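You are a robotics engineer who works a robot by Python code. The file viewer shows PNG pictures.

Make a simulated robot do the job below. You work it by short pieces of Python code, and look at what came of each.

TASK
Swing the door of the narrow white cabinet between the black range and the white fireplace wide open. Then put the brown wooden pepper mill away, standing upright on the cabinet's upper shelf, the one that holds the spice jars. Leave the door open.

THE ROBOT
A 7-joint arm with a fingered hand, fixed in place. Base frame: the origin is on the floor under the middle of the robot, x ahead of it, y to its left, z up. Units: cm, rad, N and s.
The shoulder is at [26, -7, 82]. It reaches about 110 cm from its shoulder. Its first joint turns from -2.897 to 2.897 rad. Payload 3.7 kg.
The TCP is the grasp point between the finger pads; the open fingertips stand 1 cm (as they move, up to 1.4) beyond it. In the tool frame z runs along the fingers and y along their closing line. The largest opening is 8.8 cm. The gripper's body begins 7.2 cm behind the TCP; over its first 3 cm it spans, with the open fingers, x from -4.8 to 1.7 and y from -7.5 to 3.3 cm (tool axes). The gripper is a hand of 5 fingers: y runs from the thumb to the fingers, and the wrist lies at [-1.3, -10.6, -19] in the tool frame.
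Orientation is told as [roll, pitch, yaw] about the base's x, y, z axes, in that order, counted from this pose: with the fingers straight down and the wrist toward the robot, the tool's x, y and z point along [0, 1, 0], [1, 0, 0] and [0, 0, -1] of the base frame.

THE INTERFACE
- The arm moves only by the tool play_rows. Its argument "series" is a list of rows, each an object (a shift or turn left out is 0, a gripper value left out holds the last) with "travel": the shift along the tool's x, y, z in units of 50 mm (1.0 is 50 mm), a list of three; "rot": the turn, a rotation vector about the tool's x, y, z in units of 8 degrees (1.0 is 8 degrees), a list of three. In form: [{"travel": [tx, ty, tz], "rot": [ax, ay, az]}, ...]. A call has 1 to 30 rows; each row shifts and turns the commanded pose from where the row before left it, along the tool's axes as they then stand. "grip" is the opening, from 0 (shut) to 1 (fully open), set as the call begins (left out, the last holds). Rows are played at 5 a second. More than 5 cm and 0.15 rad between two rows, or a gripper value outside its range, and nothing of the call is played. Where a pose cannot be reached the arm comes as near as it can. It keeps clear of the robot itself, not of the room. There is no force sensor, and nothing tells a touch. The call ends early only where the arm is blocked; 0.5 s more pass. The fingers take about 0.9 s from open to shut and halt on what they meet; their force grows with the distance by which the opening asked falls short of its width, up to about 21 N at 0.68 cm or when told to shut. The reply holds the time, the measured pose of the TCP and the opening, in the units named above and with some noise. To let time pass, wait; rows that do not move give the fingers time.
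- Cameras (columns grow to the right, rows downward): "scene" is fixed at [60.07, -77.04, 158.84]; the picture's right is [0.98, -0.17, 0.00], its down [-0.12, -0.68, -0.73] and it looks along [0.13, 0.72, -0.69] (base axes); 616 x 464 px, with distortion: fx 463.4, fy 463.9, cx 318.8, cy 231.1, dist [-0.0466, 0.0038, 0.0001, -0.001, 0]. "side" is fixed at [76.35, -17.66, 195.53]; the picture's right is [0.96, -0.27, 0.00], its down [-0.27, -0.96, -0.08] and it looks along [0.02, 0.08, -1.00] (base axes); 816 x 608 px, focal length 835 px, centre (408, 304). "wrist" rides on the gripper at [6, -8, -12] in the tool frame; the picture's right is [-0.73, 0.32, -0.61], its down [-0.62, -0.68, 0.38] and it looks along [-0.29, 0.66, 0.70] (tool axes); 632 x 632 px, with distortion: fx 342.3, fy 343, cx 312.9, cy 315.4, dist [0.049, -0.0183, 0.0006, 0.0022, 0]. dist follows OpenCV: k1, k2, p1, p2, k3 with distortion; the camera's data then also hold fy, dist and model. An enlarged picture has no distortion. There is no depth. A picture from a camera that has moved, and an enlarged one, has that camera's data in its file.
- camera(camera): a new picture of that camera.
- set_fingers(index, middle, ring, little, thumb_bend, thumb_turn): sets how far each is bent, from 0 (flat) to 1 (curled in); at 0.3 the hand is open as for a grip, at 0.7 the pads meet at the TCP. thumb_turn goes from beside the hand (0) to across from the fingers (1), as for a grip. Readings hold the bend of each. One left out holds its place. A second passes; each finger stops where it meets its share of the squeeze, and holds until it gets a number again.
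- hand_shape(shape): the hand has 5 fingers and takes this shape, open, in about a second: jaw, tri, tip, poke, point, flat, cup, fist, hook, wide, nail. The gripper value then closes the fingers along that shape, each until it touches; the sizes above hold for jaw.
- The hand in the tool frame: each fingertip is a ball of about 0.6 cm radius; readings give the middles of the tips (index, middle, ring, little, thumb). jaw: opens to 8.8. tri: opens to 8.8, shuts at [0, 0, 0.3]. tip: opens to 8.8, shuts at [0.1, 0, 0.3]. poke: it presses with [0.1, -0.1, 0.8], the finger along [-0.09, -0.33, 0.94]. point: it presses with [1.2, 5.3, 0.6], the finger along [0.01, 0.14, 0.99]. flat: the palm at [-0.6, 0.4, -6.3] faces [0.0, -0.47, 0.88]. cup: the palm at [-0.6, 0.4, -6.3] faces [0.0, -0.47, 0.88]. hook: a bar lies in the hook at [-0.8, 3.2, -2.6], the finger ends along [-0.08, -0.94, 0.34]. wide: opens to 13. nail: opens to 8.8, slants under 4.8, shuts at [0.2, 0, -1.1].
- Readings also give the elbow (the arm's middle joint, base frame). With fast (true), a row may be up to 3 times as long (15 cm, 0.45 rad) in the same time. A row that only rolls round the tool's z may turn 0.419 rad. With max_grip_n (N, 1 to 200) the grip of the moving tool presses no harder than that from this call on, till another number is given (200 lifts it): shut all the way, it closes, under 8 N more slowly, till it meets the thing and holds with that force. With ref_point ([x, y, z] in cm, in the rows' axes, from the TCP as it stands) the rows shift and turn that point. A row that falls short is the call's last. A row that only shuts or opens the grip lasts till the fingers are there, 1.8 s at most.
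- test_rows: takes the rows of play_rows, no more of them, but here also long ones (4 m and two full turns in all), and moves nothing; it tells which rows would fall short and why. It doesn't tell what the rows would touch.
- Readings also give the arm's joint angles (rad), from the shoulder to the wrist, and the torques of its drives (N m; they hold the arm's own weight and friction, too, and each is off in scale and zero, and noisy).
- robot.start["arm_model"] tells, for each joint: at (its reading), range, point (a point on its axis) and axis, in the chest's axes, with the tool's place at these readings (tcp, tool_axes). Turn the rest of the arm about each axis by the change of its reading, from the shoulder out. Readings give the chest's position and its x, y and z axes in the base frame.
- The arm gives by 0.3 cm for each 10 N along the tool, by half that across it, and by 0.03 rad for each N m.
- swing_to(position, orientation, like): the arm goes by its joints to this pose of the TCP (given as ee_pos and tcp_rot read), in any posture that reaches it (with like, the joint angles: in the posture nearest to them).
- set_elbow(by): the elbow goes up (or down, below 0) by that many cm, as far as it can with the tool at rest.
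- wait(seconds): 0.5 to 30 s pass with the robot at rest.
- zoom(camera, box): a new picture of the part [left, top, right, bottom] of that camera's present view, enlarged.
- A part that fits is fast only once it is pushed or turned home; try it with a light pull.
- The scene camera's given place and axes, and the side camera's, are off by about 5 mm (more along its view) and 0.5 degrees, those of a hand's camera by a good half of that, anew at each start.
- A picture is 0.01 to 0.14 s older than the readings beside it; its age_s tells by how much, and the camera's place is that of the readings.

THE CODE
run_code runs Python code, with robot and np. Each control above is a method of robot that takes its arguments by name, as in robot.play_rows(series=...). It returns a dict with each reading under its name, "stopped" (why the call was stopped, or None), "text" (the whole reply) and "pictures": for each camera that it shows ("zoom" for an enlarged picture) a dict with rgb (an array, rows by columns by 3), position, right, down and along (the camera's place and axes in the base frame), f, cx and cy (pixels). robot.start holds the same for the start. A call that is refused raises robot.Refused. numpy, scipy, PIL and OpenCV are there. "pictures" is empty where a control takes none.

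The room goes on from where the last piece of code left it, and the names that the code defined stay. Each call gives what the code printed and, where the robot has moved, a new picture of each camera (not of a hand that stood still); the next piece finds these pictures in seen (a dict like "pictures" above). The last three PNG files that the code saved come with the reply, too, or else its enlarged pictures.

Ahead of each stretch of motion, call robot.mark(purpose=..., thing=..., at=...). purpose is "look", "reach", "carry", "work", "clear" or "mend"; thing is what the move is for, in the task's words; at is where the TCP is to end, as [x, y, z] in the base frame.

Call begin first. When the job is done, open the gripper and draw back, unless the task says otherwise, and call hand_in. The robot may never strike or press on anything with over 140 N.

Request:
begin()

```text
The code runs in /workdir/runs/start0.
time: 0.0
ee_pos: [41.76, 13.16, 119.64]
tcp_rot: [0.001, 0.0, -0.001]
opening: 8.75
shape: jaw
bend: [0.3, 0.3, 0.3, 0.3, 0.3, 0.97]
fingertips: [[0.5, 4.89, 0.13], [-0.89, 5.04, 0.4], [-2.26, 4.96, 0.05], [-3.58, 4.79, -1.59], [0.04, -5.01, 0.13]]
joint angles: [0.005, -0.714, 0.435, 1.845, 0.033, 1.358, 0.422]
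joint torques: [-0.43, 9.66, -3.74, -8.92, -0.2, -0.52, 0.02]
elbow: [-1.66, -5.07, 119.67]
chest position: [25.95, 0.01, 81.92]
chest axes: [[1.0, 0.0004, -0.0005], [-0.0004, 1.0, 0.0001], [0.0005, -0.0001, 1.0]]
at 0 s; pictures: scene, wrist, side
```

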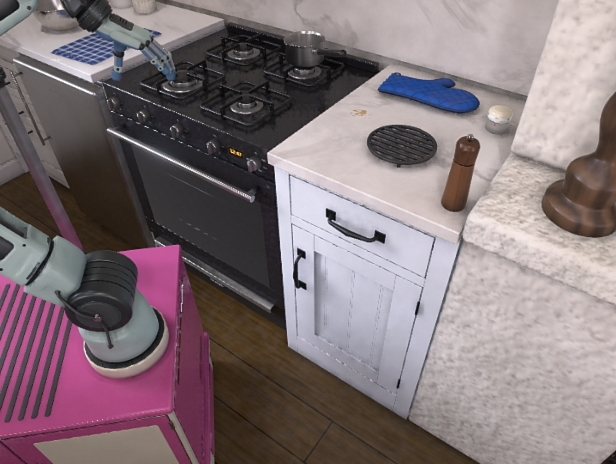

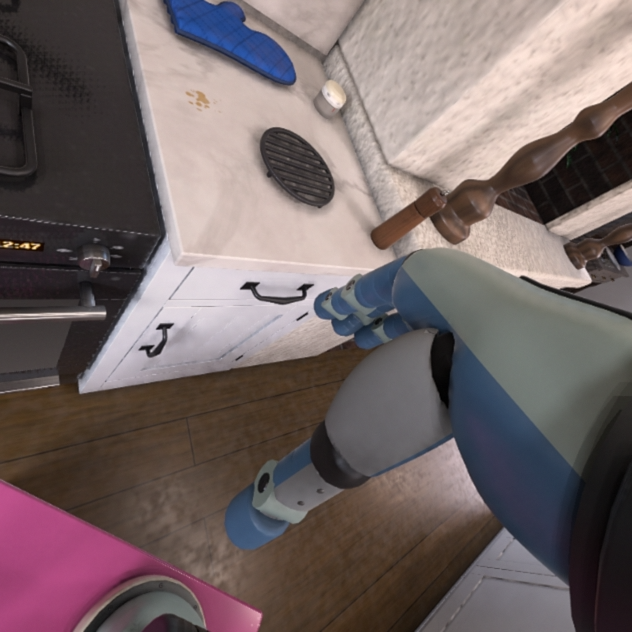

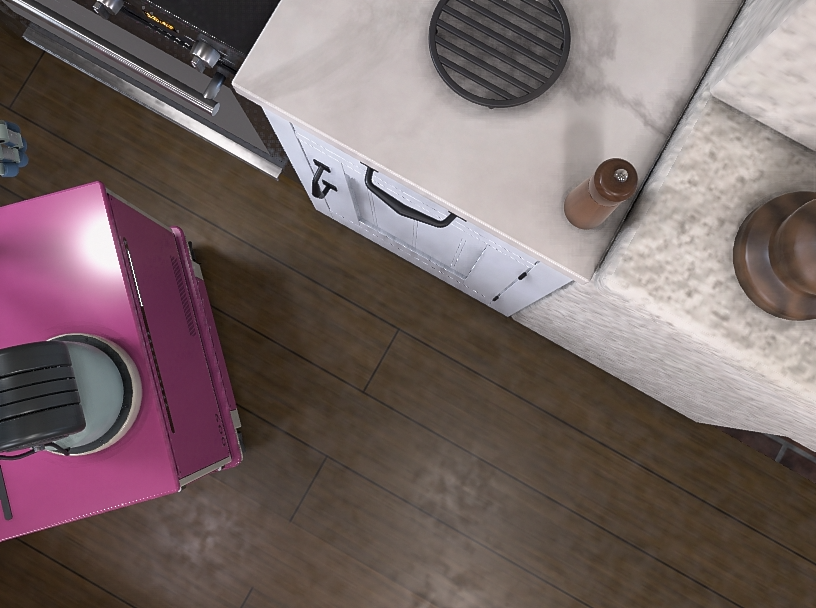

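```python
import json
s=robot.start
for k,v in s.items():
    if k not in('pictures','text'): print(k,v)
for c,p in s['pictures'].items():
    print(c,{k:(v if k!='rgb' else v.shape) for k,v in p.items()})
z1=robot.zoom(camera='scene',box=[250,130,490,430])
z2=robot.zoom(camera='side',box=[220,60,640,340])
print({k:(v if k!='rgb' else v.shape) for k,v in z1['pictures']['zoom'].items()})
print(z1['text'])
```

```text
stopped None
time 0.0
ee_pos [41.76, 13.16, 119.64]
tcp_rot [0.001, 0.0, -0.001]
opening 8.75
shape jaw
bend [0.3, 0.3, 0.3, 0.3, 0.3, 0.97]
fingertips [[0.5, 4.89, 0.13], [-0.89, 5.04, 0.4], [-2.26, 4.96, 0.05], [-3.58, 4.79, -1.59], [0.04, -5.01, 0.13]]
joint angles [0.005, -0.714, 0.435, 1.845, 0.033, 1.358, 0.422]
joint torques [-0.43, 9.66, -3.74, -8.92, -0.2, -0.52, 0.02]
elbow [-1.66, -5.07, 119.67]
chest position [25.95, 0.01, 81.92]
chest axes [[1.0, 0.0004, -0.0005], [-0.0004, 1.0, 0.0001], [0.0005, -0.0001, 1.0]]
arm_model {'at': [0.00541, -0.71401, 0.43424, 1.84394, 0.03246, 1.35804, 0.42185], 'range': [[-2.86234, 2.86234], [-1.46608, 2.05949], [-2.56563, 2.56563], [0.03491, 2.56563], [-2.86234, 2.86234], [-2.00713, 2.00713], [-3.00197, 3.00197]], 'point': [[-0.03, -7.0, -15.95], [-0.04, -6.99, 0.05], [-9.21, -6.94, 10.62], [-27.72, -5.08, 37.77], [-18.48, 0.71, 46.36], [5.11, 11.98, 56.72], [9.32, 11.98, 51.14]], 'axis': [[0.0005, -0.0001, -1.0], [0.0055, 1.0, -0.0001], [-0.6553, 0.0036, 0.7554], [-0.3129, 0.9089, -0.2758], [0.8389, 0.4006, 0.3685], [-0.3272, 0.9121, -0.2469], [0.6023, 0.0, -0.7982]], 'slides': [False, False, False, False, False, False, False], 'tcp': [15.71, 13.23, 37.75], 'tool_axes': [[-0.0003, 1.0, -0.0003], [1.0, 0.0003, 0.0006], [0.0006, -0.0003, -1.0]]}
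scene {'position': array([ 60.07, -77.04, 158.84]), 'right': array([ 0.9849, -0.1733,  0.    ]), 'down': array([-0.1192, -0.6772, -0.7261]), 'along': array([ 0.1259,  0.7151, -0.6876]), 'f': 463.4, 'cx': 318.8, 'cy': 231.1, 'fy': 463.9, 'dist': array([-0.0466,  0.0038,  0.0001, -0.001 ,  0.    ]), 'model': 'radial', 'age_s': 0.045, 'rgb': (464, 616, 3)}
wrist {'position': array([ 34.01,  19.01, 131.71]), 'right': array([ 0.3231, -0.7254,  0.6078]), 'down': array([-0.6814, -0.624 , -0.3825]), 'along': array([ 0.6568, -0.2906, -0.6959]), 'f': 342.3, 'cx': 312.9, 'cy': 315.4, 'fy': 343.0, 'dist': array([ 0.049 , -0.0183,  0.0006,  0.0022,  0.    ]), 'model': 'radial', 'age_s': 0.033, 'rgb': (632, 632, 3)}
side {'position': array([ 76.35, -17.66, 195.53]), 'right': array([ 0.9625, -0.2711,  0.    ]), 'down': array([-0.2702, -0.9593, -0.0814]), 'along': array([ 0.0221,  0.0784, -0.9967]), 'f': 835.2, 'cx': 408.0, 'cy': 304.0, 'age_s': 0.027, 'rgb': (608, 816, 3)}
{'position': array([ 60.07, -77.04, 158.84]), 'right': array([ 0.9849, -0.1733,  0.    ]), 'down': array([-0.1192, -0.6772, -0.7261]), 'along': array([ 0.1259,  0.7151, -0.6876]), 'f': 704.6, 'cx': 228.3, 'cy': 154.9, 'age_s': 0.045, 'rgb': (462, 616, 3)}
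1.52 times; it has an f, cx and cy of its own
at 0 s; pictures: 002_zoom.png, 003_zoom.png
```

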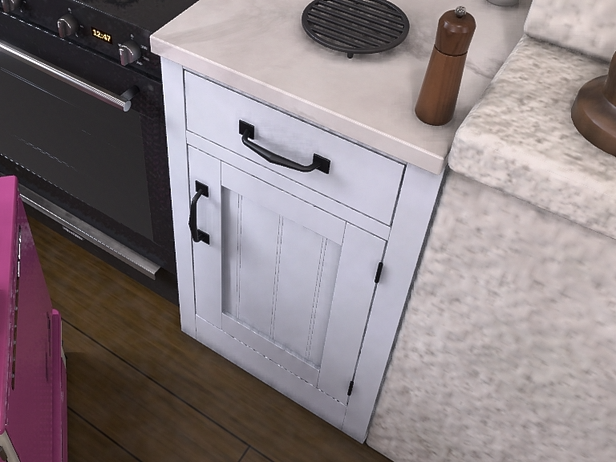

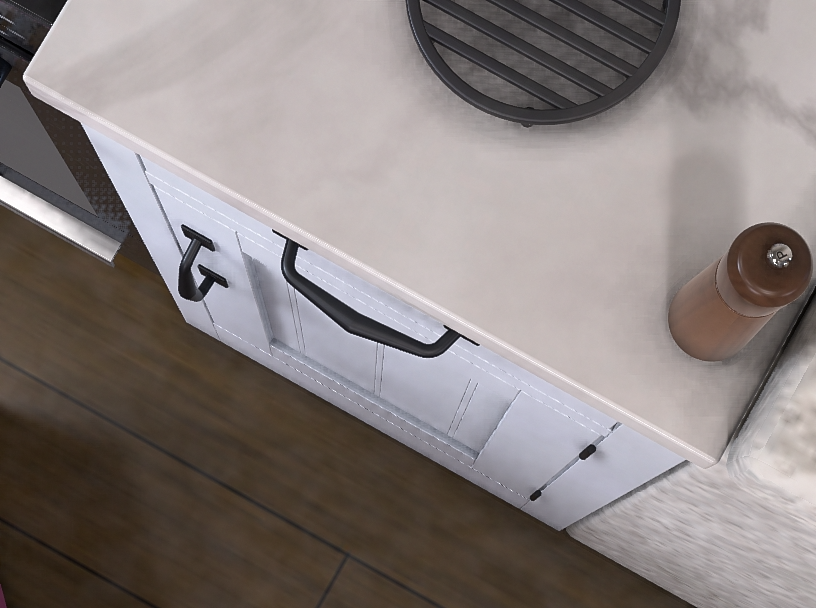

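```python
import cv2
from PIL import Image
def Z(cam,box):
    return robot.zoom(camera=cam,box=box)['pictures']['zoom']
zs_h=Z('scene',[262,225,352,305])
zd_h=Z('side',[280,130,400,225])
zw_h=Z('wrist',[70,250,230,410])
```

```text
at 0 s; pictures: 004_zoom.png, 005_zoom.png, 006_zoom.png
```

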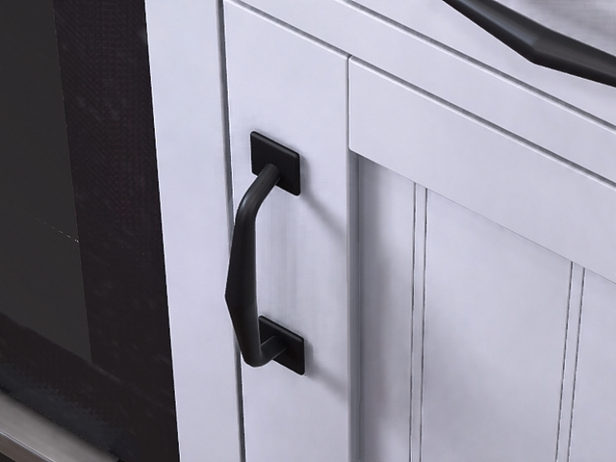

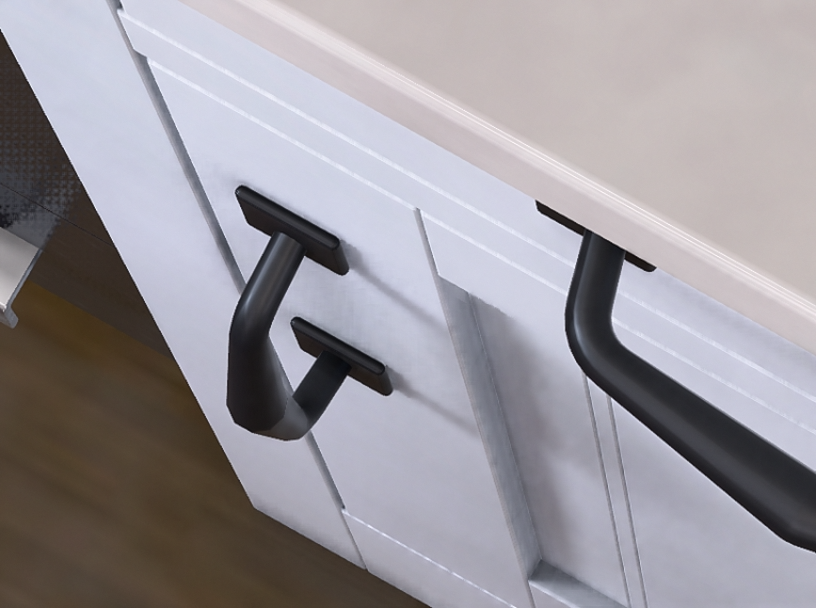

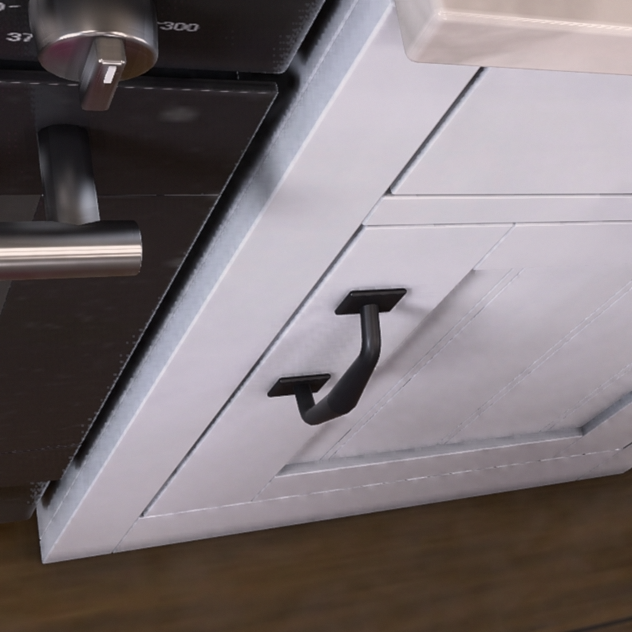

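```python
zs_g=Z('scene',[350,260,470,430])
zd_g=Z('side',[470,230,610,335])
zw_g=Z('wrist',[200,240,360,400])
```

```text
at 0 s; pictures: 007_zoom.png, 008_zoom.png, 009_zoom.png
```

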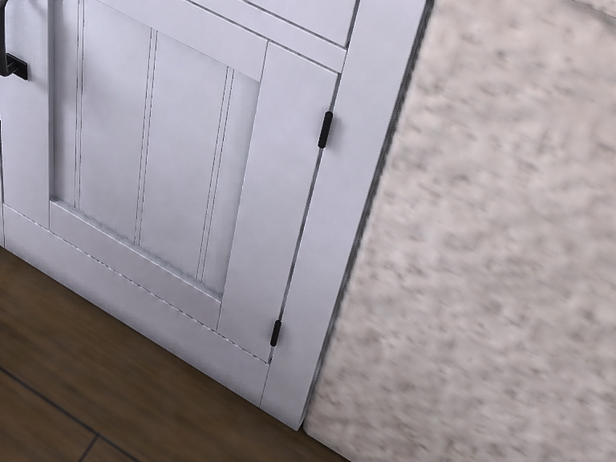

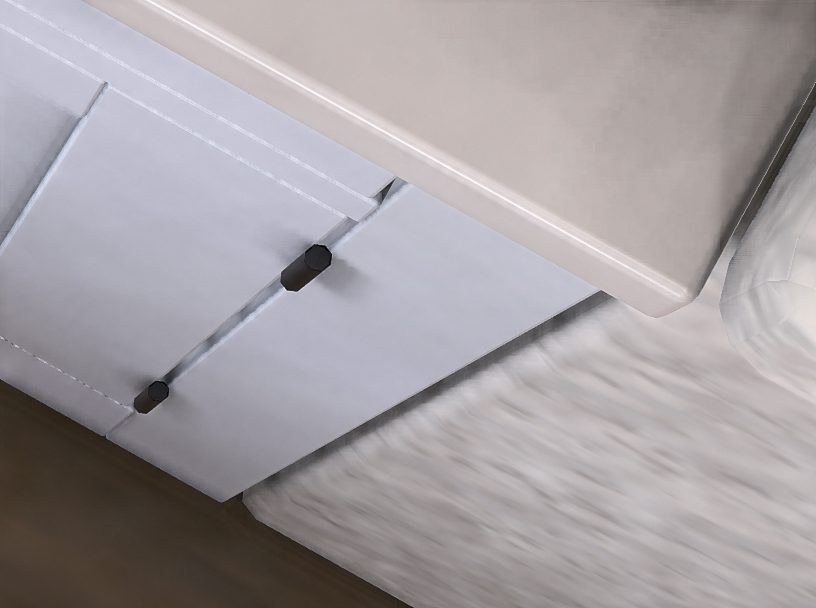

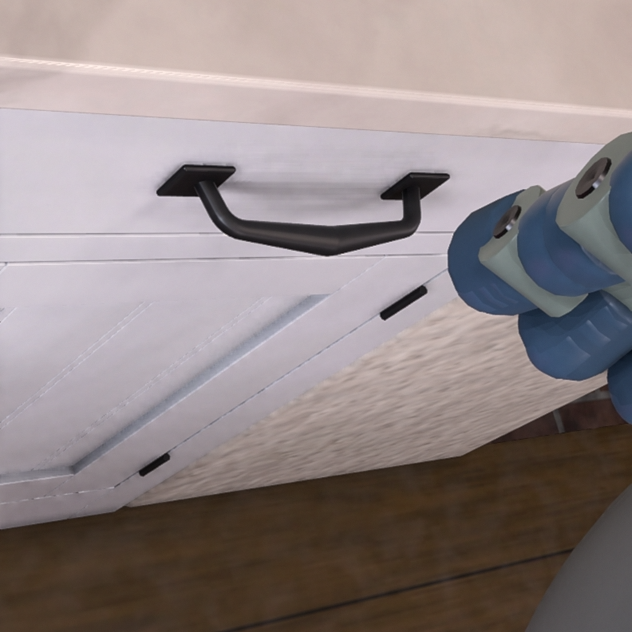

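```python
zs_m=Z('scene',[400,125,520,250])
zd_m=Z('side',[540,145,680,295])
zw_m=Z('wrist',[350,165,470,285])
```

```text
at 0 s; pictures: 010_zoom.png, 011_zoom.png, 012_zoom.png
```

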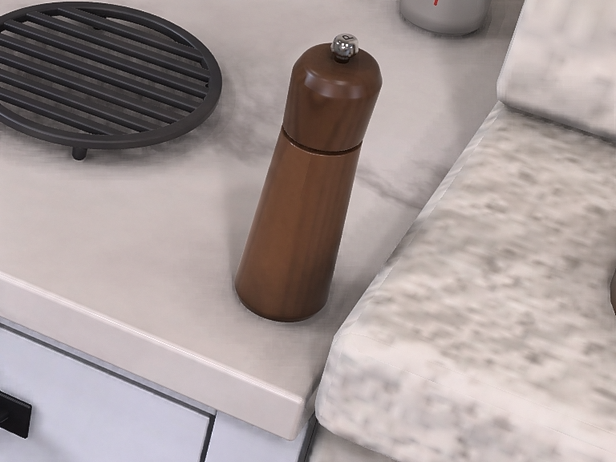

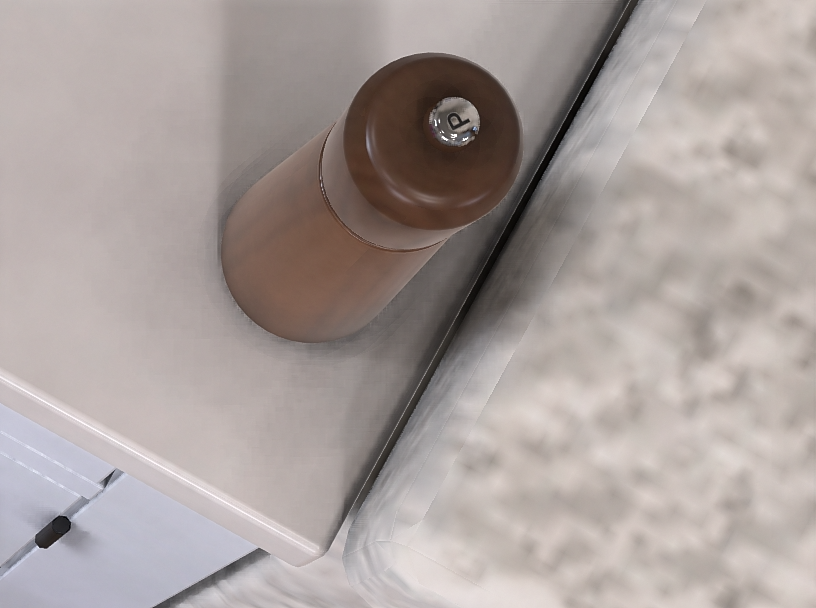

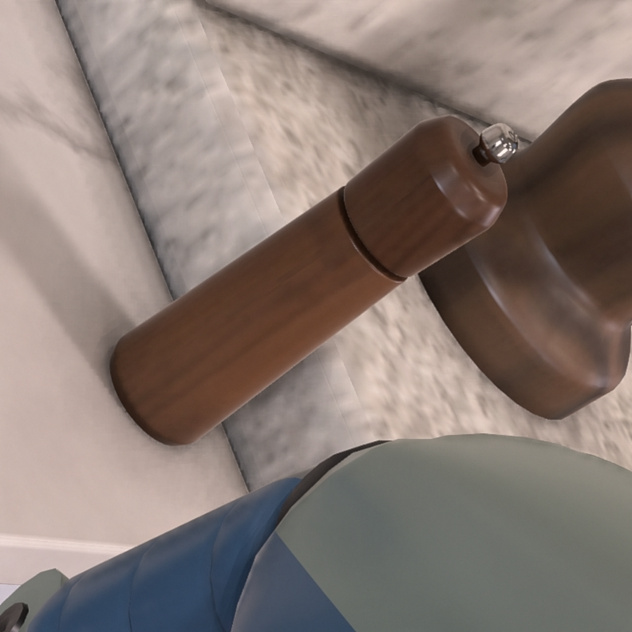

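```python
np.set_printoptions(precision=2,suppress=True,linewidth=160)
def ray(p,u,v):
    fy=p.get('fy',p['f'])
    if 'dist' in p and p.get('dist') is not None:
        K=np.array([[p['f'],0,p['cx']],[0,fy,p['cy']],[0,0,1.]])
        x,y=cv2.undistortPoints(np.array([[[u,v]]],float),K,np.array(p['dist'],float))[0,0]
    else:
        x,y=(u-p['cx'])/p['f'],(v-p['cy'])/fy
    d=x*np.array(p['right'])+y*np.array(p['down'])+np.array(p['along'])
    return np.array(p['position'],float),d/np.linalg.norm(d)
def proj(p,X):
    X=np.atleast_2d(np.array(X,float))-np.array(p['position'])
    c=np.stack([X@np.array(p['right']),X@np.array(p['down']),X@np.array(p['along'])],1)
    fy=p.get('fy',p['f'])
    K=np.array([[p['f'],0,p['cx']],[0,fy,p['cy']],[0,0,1.]])
    d=np.array(p['dist'],float) if p.get('dist') is not None else np.zeros(5)
    return cv2.projectPoints(c,np.zeros(3),np.zeros(3),K,d)[0][:,0]
def tri(*obs):
    A=np.zeros((3,3));b=np.zeros(3);rs=[]
    for p,u,v in obs:
        o,d=ray(p,u,v);M=np.eye(3)-np.outer(d,d);A+=M;b+=M@o;rs.append((o,M))
    X=np.linalg.solve(A,b)
    return X,np.array([np.linalg.norm(M@(X-o)) for o,M in rs])
def onplane(p,u,v,n,c):
    o,d=ray(p,u,v);n=np.array(n,float);t=(c-n@o)/(n@d);return o+t*d
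S0=robot.start['pictures']
pts={
'plate_top':[(zs_h,275,163),(zd_h,291,232),(zw_h,371,302)],
'plate_bot':[(zs_h,281,345),(zd_h,341,358),(zw_h,299,385)],
'h_mid':[(zs_h,241,297),(zd_h,256,400),(zw_h,343,402)],
'h_topbend':[(zs_h,246,215),(zd_h,250,325),(zw_h,371,349)],
'h_botbend':[(zs_h,254,357),(zd_h,288,425),(zw_h,312,416)],
'door_tl':[(zs_h,224,0),(zd_h,147,57),(zw_h,363,226)],
'door_stile_top':[(zs_h,349,57),(zd_h,417,209),(zw_h,514,224)],
'hinge_top':[(zs_g,325,129),(zd_g,306,267),(zw_g,403,302)],
'hinge_bot':[(zs_g,275,333),(zd_g,152,397),(zw_g,154,464)],
'door_tr':[(zs_g,338,73),(zd_g,357,220)],
'door_br':[(zs_g,268,363),(zd_g,133,410),(zw_g,116,487)],
'cab_br':[(zs_g,298,431),(zd_g,224,502)],
'cab_bl':[(z1['pictures']['zoom'],182,331),(zd_h,254,507),(zw_h,43,563)],
'door_bl':[(z1['pictures']['zoom'],196,314),(zd_h,343,510),(zw_h,142,516)],
'mill_knob':[(zs_m,345,45),(zd_m,455,121),(zw_m,499,143)],
'counter_fr':[(zs_m,303,402),(zd_m,322,552)],
'counter_fl':[(z1['pictures']['zoom'],151,37),(z2['pictures']['zoom'],25,76),(zw_h,438,14)],
}
P={}
for k,o in pts.items():
    P[k],r=tri(*o);print(k,P[k],r)
```

```text
plate_top [71.72 19.2  58.06] [0.08 0.14 0.1 ]
plate_bot [71.68 19.2  43.39] [0.1  0.11 0.08]
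h_mid [69.31 16.81 50.67] [0.09 0.25 0.18]
h_topbend [70.01 17.49 56.43] [0.27 0.16 0.21]
h_botbend [69.86 17.38 44.9 ] [0.09 0.13 0.08]
door_tl [69.8  21.79 67.63] [0.13 0.12 0.09]
door_stile_top [75.16 16.28 67.9 ] [0.03 0.13 0.1 ]
hinge_top [98.61 -7.85 60.01] [0.12 0.19 0.14]
hinge_bot [98.47 -7.91 19.91] [0.1  0.17 0.08]
door_tr [98.93 -7.42 67.97] [0.01 0.01]
door_br [98.58 -7.75 11.93] [0.09 0.16 0.12]
cab_br [102.79 -11.59  -0.49] [0.24 0.24]
cab_bl [65.87 25.31 -0.55] [0.14 0.18 0.16]
door_bl [69.44 21.72 11.54] [0.13 0.15 0.13]
mill_knob [103.43  -4.14 109.52] [0.1  0.23 0.24]
counter_fr [101.36 -12.9   91.48] [0.13 0.13]
counter_fl [64.7  23.7  91.59] [0.14 0.2  0.13]
at 0 s; pictures: none, as the robot has not moved
```

```python
sc,sd,sw=S0['scene'],S0['side'],S0['wrist']
H=np.array([98.54,-7.88,0]);U=np.array([-0.706,0.708,0]);U/=np.linalg.norm(U);N=np.array([-U[1],U[0],0])
def cab(X):
    X=np.array(X,float)-H;return np.stack([X@U,X@N,X[...,2]],-1)
def uncab(u,n,z): return H+u*U+n*N+np.array([0,0,z])
for k in P: print(k,cab(P[k]))
for k,o in {'cart_fl':[(sc,179,245),(sd,104,182)],'cart_fr':[(sc,172,411),(sd,179,490),(sw,261,614)],
 'oven_bar_end':[(sc,254,197),(sd,216,109),(sw,105,313)],
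 'drawer_h':[(z1['pictures']['zoom'],272,159),(z2['pictures']['zoom'],353,325),(zw_g,329,240)],
 'knob':[(sc,252,166),(sd,201,62),(sw,93,268)],
 'ledge_corner':[(zs_m,345,350),(zd_m,385,540)],
 'breast_corner':[(zs_m,499,100),(sd,711,93),(zw_m,196,3)],
 }.items():
    X,r=tri(*o);P[k]=X;print(k,X,r,cab(X))
za=Z('scene',[0,180,260,464]); zb=Z('side',[0,100,420,608]); zc=Z('scene',[0,0,220,165])
```

```text
plate_top [38.11 -0.13 58.06]
plate_bot [38.15 -0.1  43.39]
h_mid [38.12  3.27 50.67]
h_topbend [38.11  2.29 56.43]
h_botbend [38.14  2.47 44.9 ]
door_tl [41.3  -0.6  67.63]
door_stile_top [33.61 -0.5  67.9 ]
hinge_top [-0.03 -0.07 60.01]
hinge_bot [ 0.03  0.08 19.91]
door_tr [ 0.05 -0.6  67.97]
door_br [ 0.07 -0.12 11.93]
cab_br [-5.63 -0.39 -0.49]
cab_bl [46.57 -0.3  -0.55]
door_bl [41.51 -0.29 11.54]
mill_knob [ -0.8   -6.1  109.52]
counter_fr [-5.55  1.55 91.48]
counter_fl [46.26  1.66 91.59]
cart_fl [36.38 25.73 61.08] [0.52 0.52] [67.69 20.28 61.08]
cart_fr [ 36.18 -26.04  60.92] [0.16 0.32 0.3 ] [31.17 56.98 60.92]
oven_bar_end [59.47 27.26 74.83] [0.24 0.13 0.36] [52.47  2.85 74.83]
drawer_h [81.72  4.43 78.53] [0.11 0.13 0.09] [20.59  3.22 78.53]
knob [60.16 31.33 82.72] [0.13 0.2  0.26] [54.87 -0.51 82.72]
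ledge_corner [102.46 -13.35  95.72] [0.36 0.36] [-6.64  1.09 95.72]
breast_corner [120.14   4.38  98.25] [0.26 0.12 0.33] [ -6.57 -23.95  98.25]
at 0 s; pictures: 013_zoom.png, 014_zoom.png, 015_zoom.png
```

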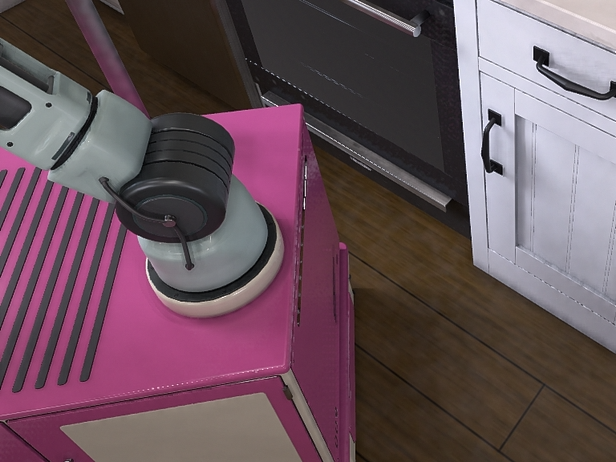

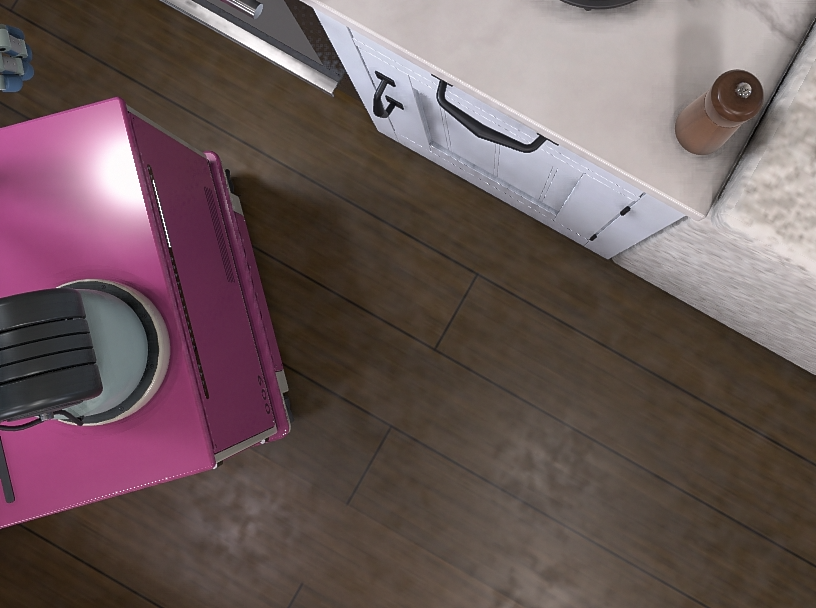

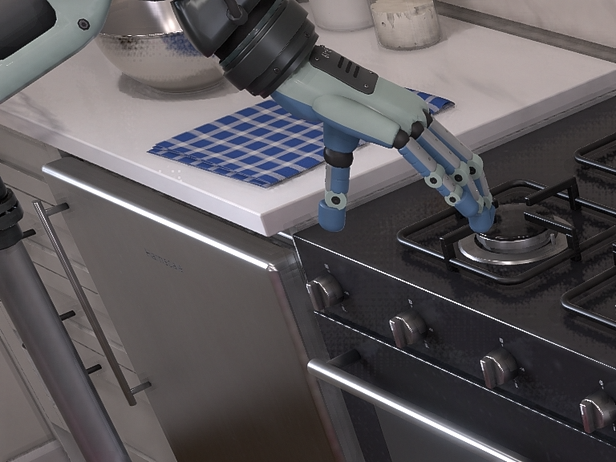

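```python
from scipy.spatial.transform import Rotation as Rot, Slerp
from scipy.optimize import least_squares, minimize
am=robot.start['arm_model']
CH=np.array([25.95,0.0,81.92])
q0=np.array(am['at']);QR=np.array(am['range']);JP=np.array(am['point'])+CH;JA=np.array(am['axis']);JA/=np.linalg.norm(JA,axis=1)[:,None]
T0=np.array(am['tcp'])+CH;R0=np.array(am['tool_axes']).T
u_,_,v_=np.linalg.svd(R0);R0=u_@v_
def rodr(a,t):
    K=np.array([[0,-a[2],a[1]],[a[2],0,-a[0]],[-a[1],a[0],0]]);return np.eye(3)+np.sin(t)*K+(1-np.cos(t))*K@K
def fk(q,full=False):
    R=np.eye(3);t=np.zeros(3);ps=[];ax=[]
    for i in range(7):
        ps.append(R@JP[i]+t);ax.append(R@JA[i])
        Ri=rodr(JA[i],q[i]-q0[i]);t=R@(JP[i]-Ri@JP[i])+t;R=R@Ri
    p=R@T0+t;Rt=R@R0
    return (p,Rt,np.array(ps),np.array(ax)) if full else (p,Rt)
RB=np.array([[0,1,0],[1,0,0],[0,0,-1.]]).T
def rpy2R(r): return Rot.from_euler('xyz',r).as_matrix()@RB
def R2rpy(R): return Rot.from_matrix(R@RB.T).as_euler('xyz')
def ori(az,pitch,roll=0):
    a,p=np.radians([az,pitch]);z=np.array([np.cos(p)*np.cos(a),np.cos(p)*np.sin(a),-np.sin(p)]);y=np.array([np.sin(a),-np.cos(a),0]);x=np.cross(y,z)
    return np.stack([x,y,z],1)@rodr([0,0,1],np.radians(roll))
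def jac(q):
    p,R,ps,ax=fk(q,True);return p,R,np.vstack([np.cross(ax,p-ps).T,ax.T]),ps
def ik(p,R,q,it=60):
    q=np.array(q,float)
    for i in range(it):
        pp,RR,J,_=jac(q);e=np.r_[(p-pp)/30,Rot.from_matrix(R@RR.T).as_rotvec()]
        if np.linalg.norm(e)<1e-5:break
        J[:3]/=30;dq=J.T@np.linalg.solve(J@J.T+1e-4*np.eye(6),e);m=np.abs(dq).max()
        if m>0.3:dq*=0.3/m
        q=np.clip(q+dq,QR[:,0],QR[:,1])
    return q,np.linalg.norm(e)
p,R,ps,ax=fk(q0,True);print(ps,(ps-p)@R,ax@R)
# distances between axes
for i in range(6):
    c=np.cross(ax[i],ax[i+1]);print(i,(ps[i+1]-ps[i])@c/np.linalg.norm(c))
print(robot.test_rows(series=[{'travel':[0,1,0]},{'travel':[0,1,0]}]))
zc=Z('scene',[20,0,140,90])
```

```text
[[ 25.92  -7.    65.97]
 [ 25.91  -6.99  81.97]
 [ 16.74  -6.94  92.54]
 [ -1.77  -5.08 119.69]
 [  7.47   0.71 128.28]
 [ 31.06  11.98 138.64]
 [ 35.27  11.98 133.06]] [[-20.21 -15.78  53.7 ]
 [-20.2  -15.78  37.7 ]
 [-20.15 -24.94  27.12]
 [-18.3  -43.44  -0.04]
 [-12.51 -34.19  -8.63]
 [ -1.25 -10.59 -18.98]
 [ -1.25  -6.38 -13.39]] [[ 0.   -0.    1.  ]
 [ 1.    0.01 -0.  ]
 [ 0.   -0.65 -0.76]
 [ 0.91 -0.31  0.28]
 [ 0.4   0.84 -0.37]
 [ 0.91 -0.33  0.25]
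 [ 0.    0.6   0.8 ]]
0 -0.0020461683757065224
1 -0.0004954512898847345
2 -4.188509393696108
3 -4.182585084736213
4 -0.0016032565089913325
5 0.00037581631961925506
{'stopped': None, 'text': 'every row is in reach\nfingertips at the last pose, as now bent (base frame): [[56.7, 13.7, 119.5], [56.8, 12.3, 119.4], [56.8, 10.9, 119.7], [56.6, 9.6, 121.3], [46.8, 13.2, 119.6]]', 'every row is in reach': '', 'fingertips at the last pose, as now bent (base frame)': [[56.7, 13.7, 119.5], [56.8, 12.3, 119.4], [56.8, 10.9, 119.7], [56.6, 9.6, 121.3], [46.8, 13.2, 119.6]], 'pictures': {}}
at 0 s; pictures: scene, wrist, side, 017_zoom.png
```

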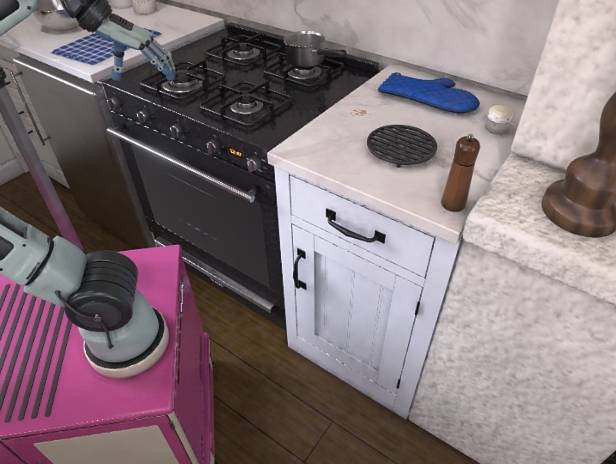

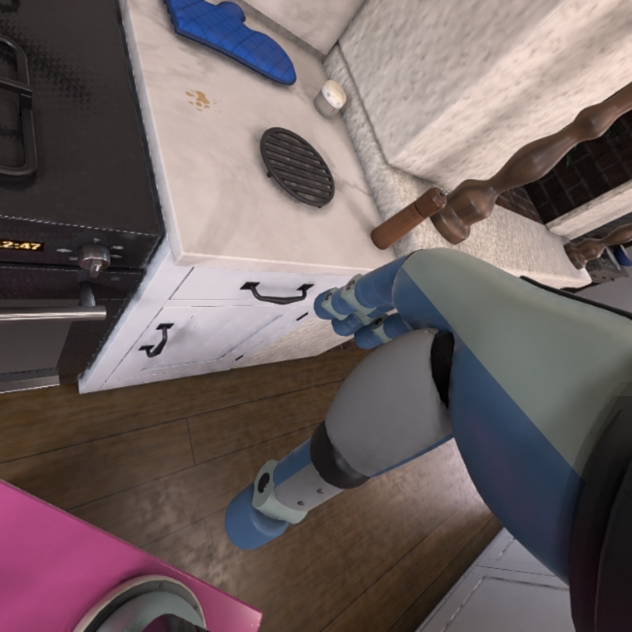

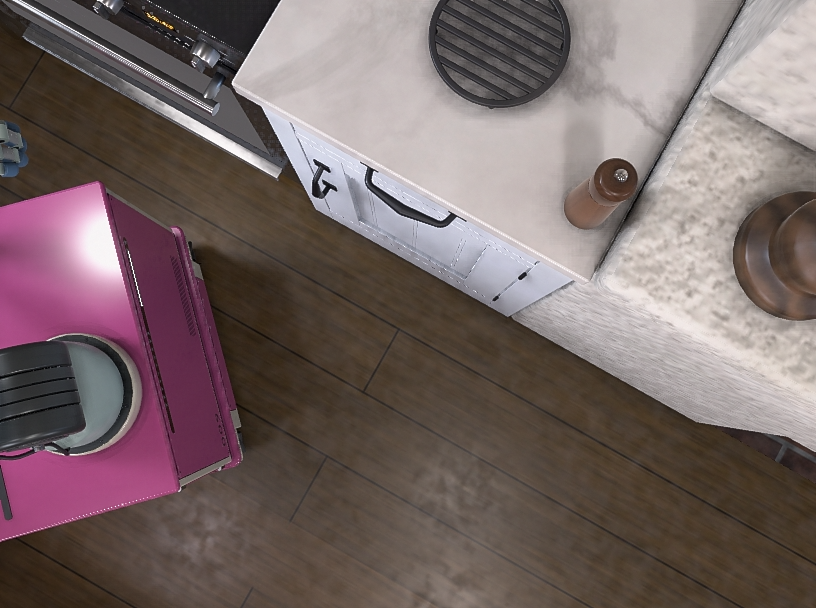

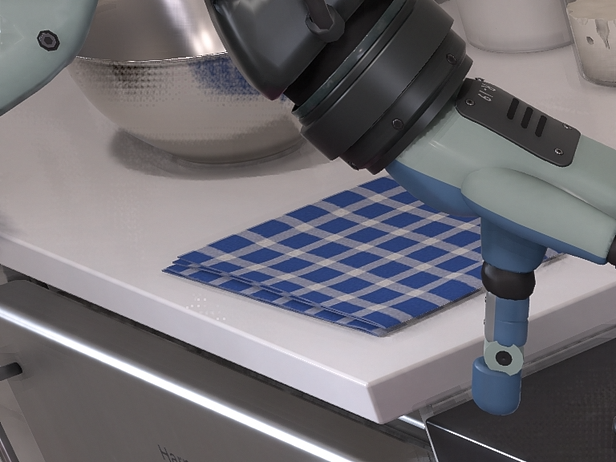

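```python
def sdbox(X,lo,hi):
    lo=np.array(lo,float);hi=np.array(hi,float);d=np.maximum(lo-X,X-hi)
    return np.linalg.norm(np.maximum(d,0),axis=-1)+np.minimum(d.max(-1),0)
def doorframe(th):
    t=np.radians(th);return U*np.cos(t)+N*np.sin(t),-U*np.sin(t)+N*np.cos(t)
def handle(th,z=50.7,n=3.25,u=38.12):
    a,b=doorframe(th);return H+u*a+n*b+np.array([0,0,z])
def seg(a,b,n): return a+np.linspace(0,1,n)[:,None]*(b-a)
FL=np.array([0,0.602,0.798])
WR=np.array([-1.25,-10.59,-18.98])
HANDS=np.array([[*(WR+FL*4),4.7],[*(WR+FL*8),4.5],[*(WR+FL*12),3.3],[0,-0.5,-7.5,2.0],[-2.8,-0.5,-7.5,2.0],[0,2,-5.5,1.5],[-3.2,2,-5.5,1.5],[6,-8,-12,2.5],[0,-5,-7.5,1.8],[0,-4.5,-4,1.2]])
def spheres(q):
    p,R,ps,ax=fk(q,True)
    S,E,W=ps[1],ps[3],ps[5]
    up=seg(S,E,8)[2:];fo=seg(E,W,8)
    C=np.vstack([up,fo,p+HANDS[:,:3]@R.T])
    r=np.r_[np.full(len(up),6.5),[7,6.5,6,5.5,5.5,5.5,5.5,5.8],HANDS[:,3]]
    nm=['up']*len(up)+['fo']*8+['hand']*len(HANDS)
    return C,r,nm
def env(C,th,hollow=False):
    c=cab(C);D={}
    D['cart']=np.minimum(sdbox(C,[-45,-26,0],[36.5,26,61.2]),sdbox(C,[-45,-29,0],[42,29,25]))
    if hollow:
        D['cab']=np.minimum.reduce([sdbox(c,[-5.7,-60,67.9],[46.6,-0.3,90]),sdbox(c,[-5.7,-60,0],[0,-0.3,90]),sdbox(c,[41.4,-60,0],[46.6,-0.3,90])])
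    else: D['cab']=sdbox(c,[-5.7,-60,0],[46.6,-0.3,90])
    D['top']=sdbox(c,[-5.7,-60,88],[46.6,1.8,91.6])
    D['drawerh']=sdbox(c,[12,-1,77],[29,4.3,80])
    D['oven']=np.minimum(sdbox(c,[46.6,-60,0],[200,0.5,93]),sdbox(c,[52,-2,73.5],[105,4.2,76.2]))
    D['fire']=np.minimum.reduce([sdbox(c,[-150,-60,0],[-5.8,0.3,90]),sdbox(c,[-150,-60,88],[-5.8,2,97.5]),sdbox(c,[-150,-60,88],[-6,-23.5,200])])
    a,b=doorframe(th);d=np.stack([(C-H)@a,(C-H)@b,C[:,2]],1)
    D['door']=sdbox(d,[0,-2.4,11.7],[41.4,-0.3,67.9])
    return D
def clear(q,th,hollow=False,detail=False):
    C,r,nm=spheres(q);D=env(C,th,hollow)
    D['base']=np.where(np.array(nm)=='up',99,np.linalg.norm(C-np.c_[np.full(len(C),25.9),np.full(len(C),-7),np.clip(C[:,2],61,83)],axis=1)-9)
    out={k:((v-r).min(),nm[int((v-r).argmin())]) for k,v in D.items()}
    if detail:return {k:(round(v[0],1),v[1]) for k,v in out.items() if v[0]<8}
    return min(v[0] for v in out.values())
def armclear(q,th,hollow=False):
    C,r,nm=spheres(q);D=env(C,th,hollow)
    D['base']=np.where(np.array(nm)=='up',99,np.linalg.norm(C-np.c_[np.full(len(C),25.9),np.full(len(C),-7),np.clip(C[:,2],61,83)],axis=1)-9)
    return min((v-r)[:17].min() for v in D.values())
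def margin(q): return np.minimum(q-QR[:,0],QR[:,1]-q).min()
rng=np.random.default_rng(0)
def sols(p,R,n=40):
    out=[]
    for i in range(n):
        q,e=ik(p,R,rng.uniform(QR[:,0],QR[:,1])*0.8,80)
        if e<1e-3: out.append(q)
    return out
import time
t=time.time()
for pitch in (0,20,40):
  for th,phi in ((0,0),(20,10),(45,25),(70,40),(95,50)):
    ss=sols(handle(th),ori(45+th-phi,pitch),30)
    ss=[q for q in ss if q[1]>0]
    if not ss: print(pitch,th,'none');continue
    sc_=[min(armclear(q,th)/10,margin(q)*2) for q in ss];q=ss[int(np.argmax(sc_))]
    print(pitch,th,len(ss),q,'clr %.1f m %.2f'%(armclear(q,th),margin(q)),fk(q,True)[2][3])
print(time.time()-t)
```

```text
0 0 9 [ 0.52  1.94  0.79  2.31  2.41  1.9  -2.89] clr 6.1 m 0.10 [ 64.23 -25.35  62.28]
0 20 14 [ 0.89  1.83  0.48  2.48 -1.06 -1.63  0.34] clr 0.8 m 0.09 [ 55.35 -39.98  66.55]
0 45 10 [ 0.77  1.44 -0.01  2.39 -1.33 -1.77  0.91] clr 0.5 m 0.17 [ 59.48 -39.57  84.1 ]
0 70 11 [ 1.27  1.33  0.3   2.02  1.33  1.24 -1.69] clr 6.8 m 0.54 [ 40.79 -50.82  89.07]
0 95 14 [ 1.37  1.55  0.71  1.41  0.66  1.19 -0.93] clr 6.0 m 0.51 [ 37.89 -52.2   79.59]
20 0 15 [-1.38  1.43 -0.59  2.42  0.68 -1.24  2.26] clr 3.1 m 0.15 [36.87 38.41 85.22]
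20 20 none
20 45 11 [ 0.61  1.29 -0.11  2.52 -1.09 -1.7   0.8 ] clr 0.8 m 0.04 [ 63.31 -33.76  90.75]
20 70 10 [ 1.2   1.17  0.25  2.14  1.48  1.05 -1.92] clr 6.7 m 0.43 [ 43.02 -48.12  96.43]
20 95 5 [ 1.05  1.26  0.21  1.53 -2.04 -1.25  1.78] clr 5.9 m 0.76 [ 49.45 -46.09  92.48]
40 0 16 [-1.69  1.58 -0.94  2.45  0.13 -0.79  2.65] clr 3.2 m 0.12 [23.82 39.7  79.29]
40 20 none
40 45 none
40 70 13 [ 1.79  1.47  0.95  2.26  0.93 -0.   -1.74] clr 5.4 m 0.31 [ 19.13 -53.27  84.27]
40 95 10 [ 0.75  1.12 -0.17  1.67 -1.75 -1.22  1.48] clr 4.6 m 0.79 [ 57.43 -37.26  98.81]
11.813146591186523
at 0 s; pictures: none, as the robot has not moved
```

```python
np.set_printoptions(precision=3,suppress=True,linewidth=170)
p,R,ps,ax=fk(np.zeros(7),True);print(ps,ax,p,R)
```

```text
[[ 25.92   -7.     65.97 ]
 [ 25.91   -6.99   81.97 ]
 [ 25.902  -6.99   95.963]
 [ 30.072  -6.994 128.61 ]
 [ 25.884  -6.991 141.845]
 [ 25.875  -6.985 169.966]
 [ 25.872  -6.984 176.956]] [[ 0.    -0.    -1.   ]
 [ 0.     1.    -0.   ]
 [-0.001  0.     1.   ]
 [ 0.     1.    -0.   ]
 [-0.     0.     1.   ]
 [ 0.     1.    -0.   ]
 [-0.     0.     1.   ]] [ 28.831  -5.731 191.495] [[-0.    -0.799  0.602]
 [ 1.     0.     0.   ]
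 [-0.     0.602  0.799]]
at 0 s; pictures: none, as the robot has not moved
```

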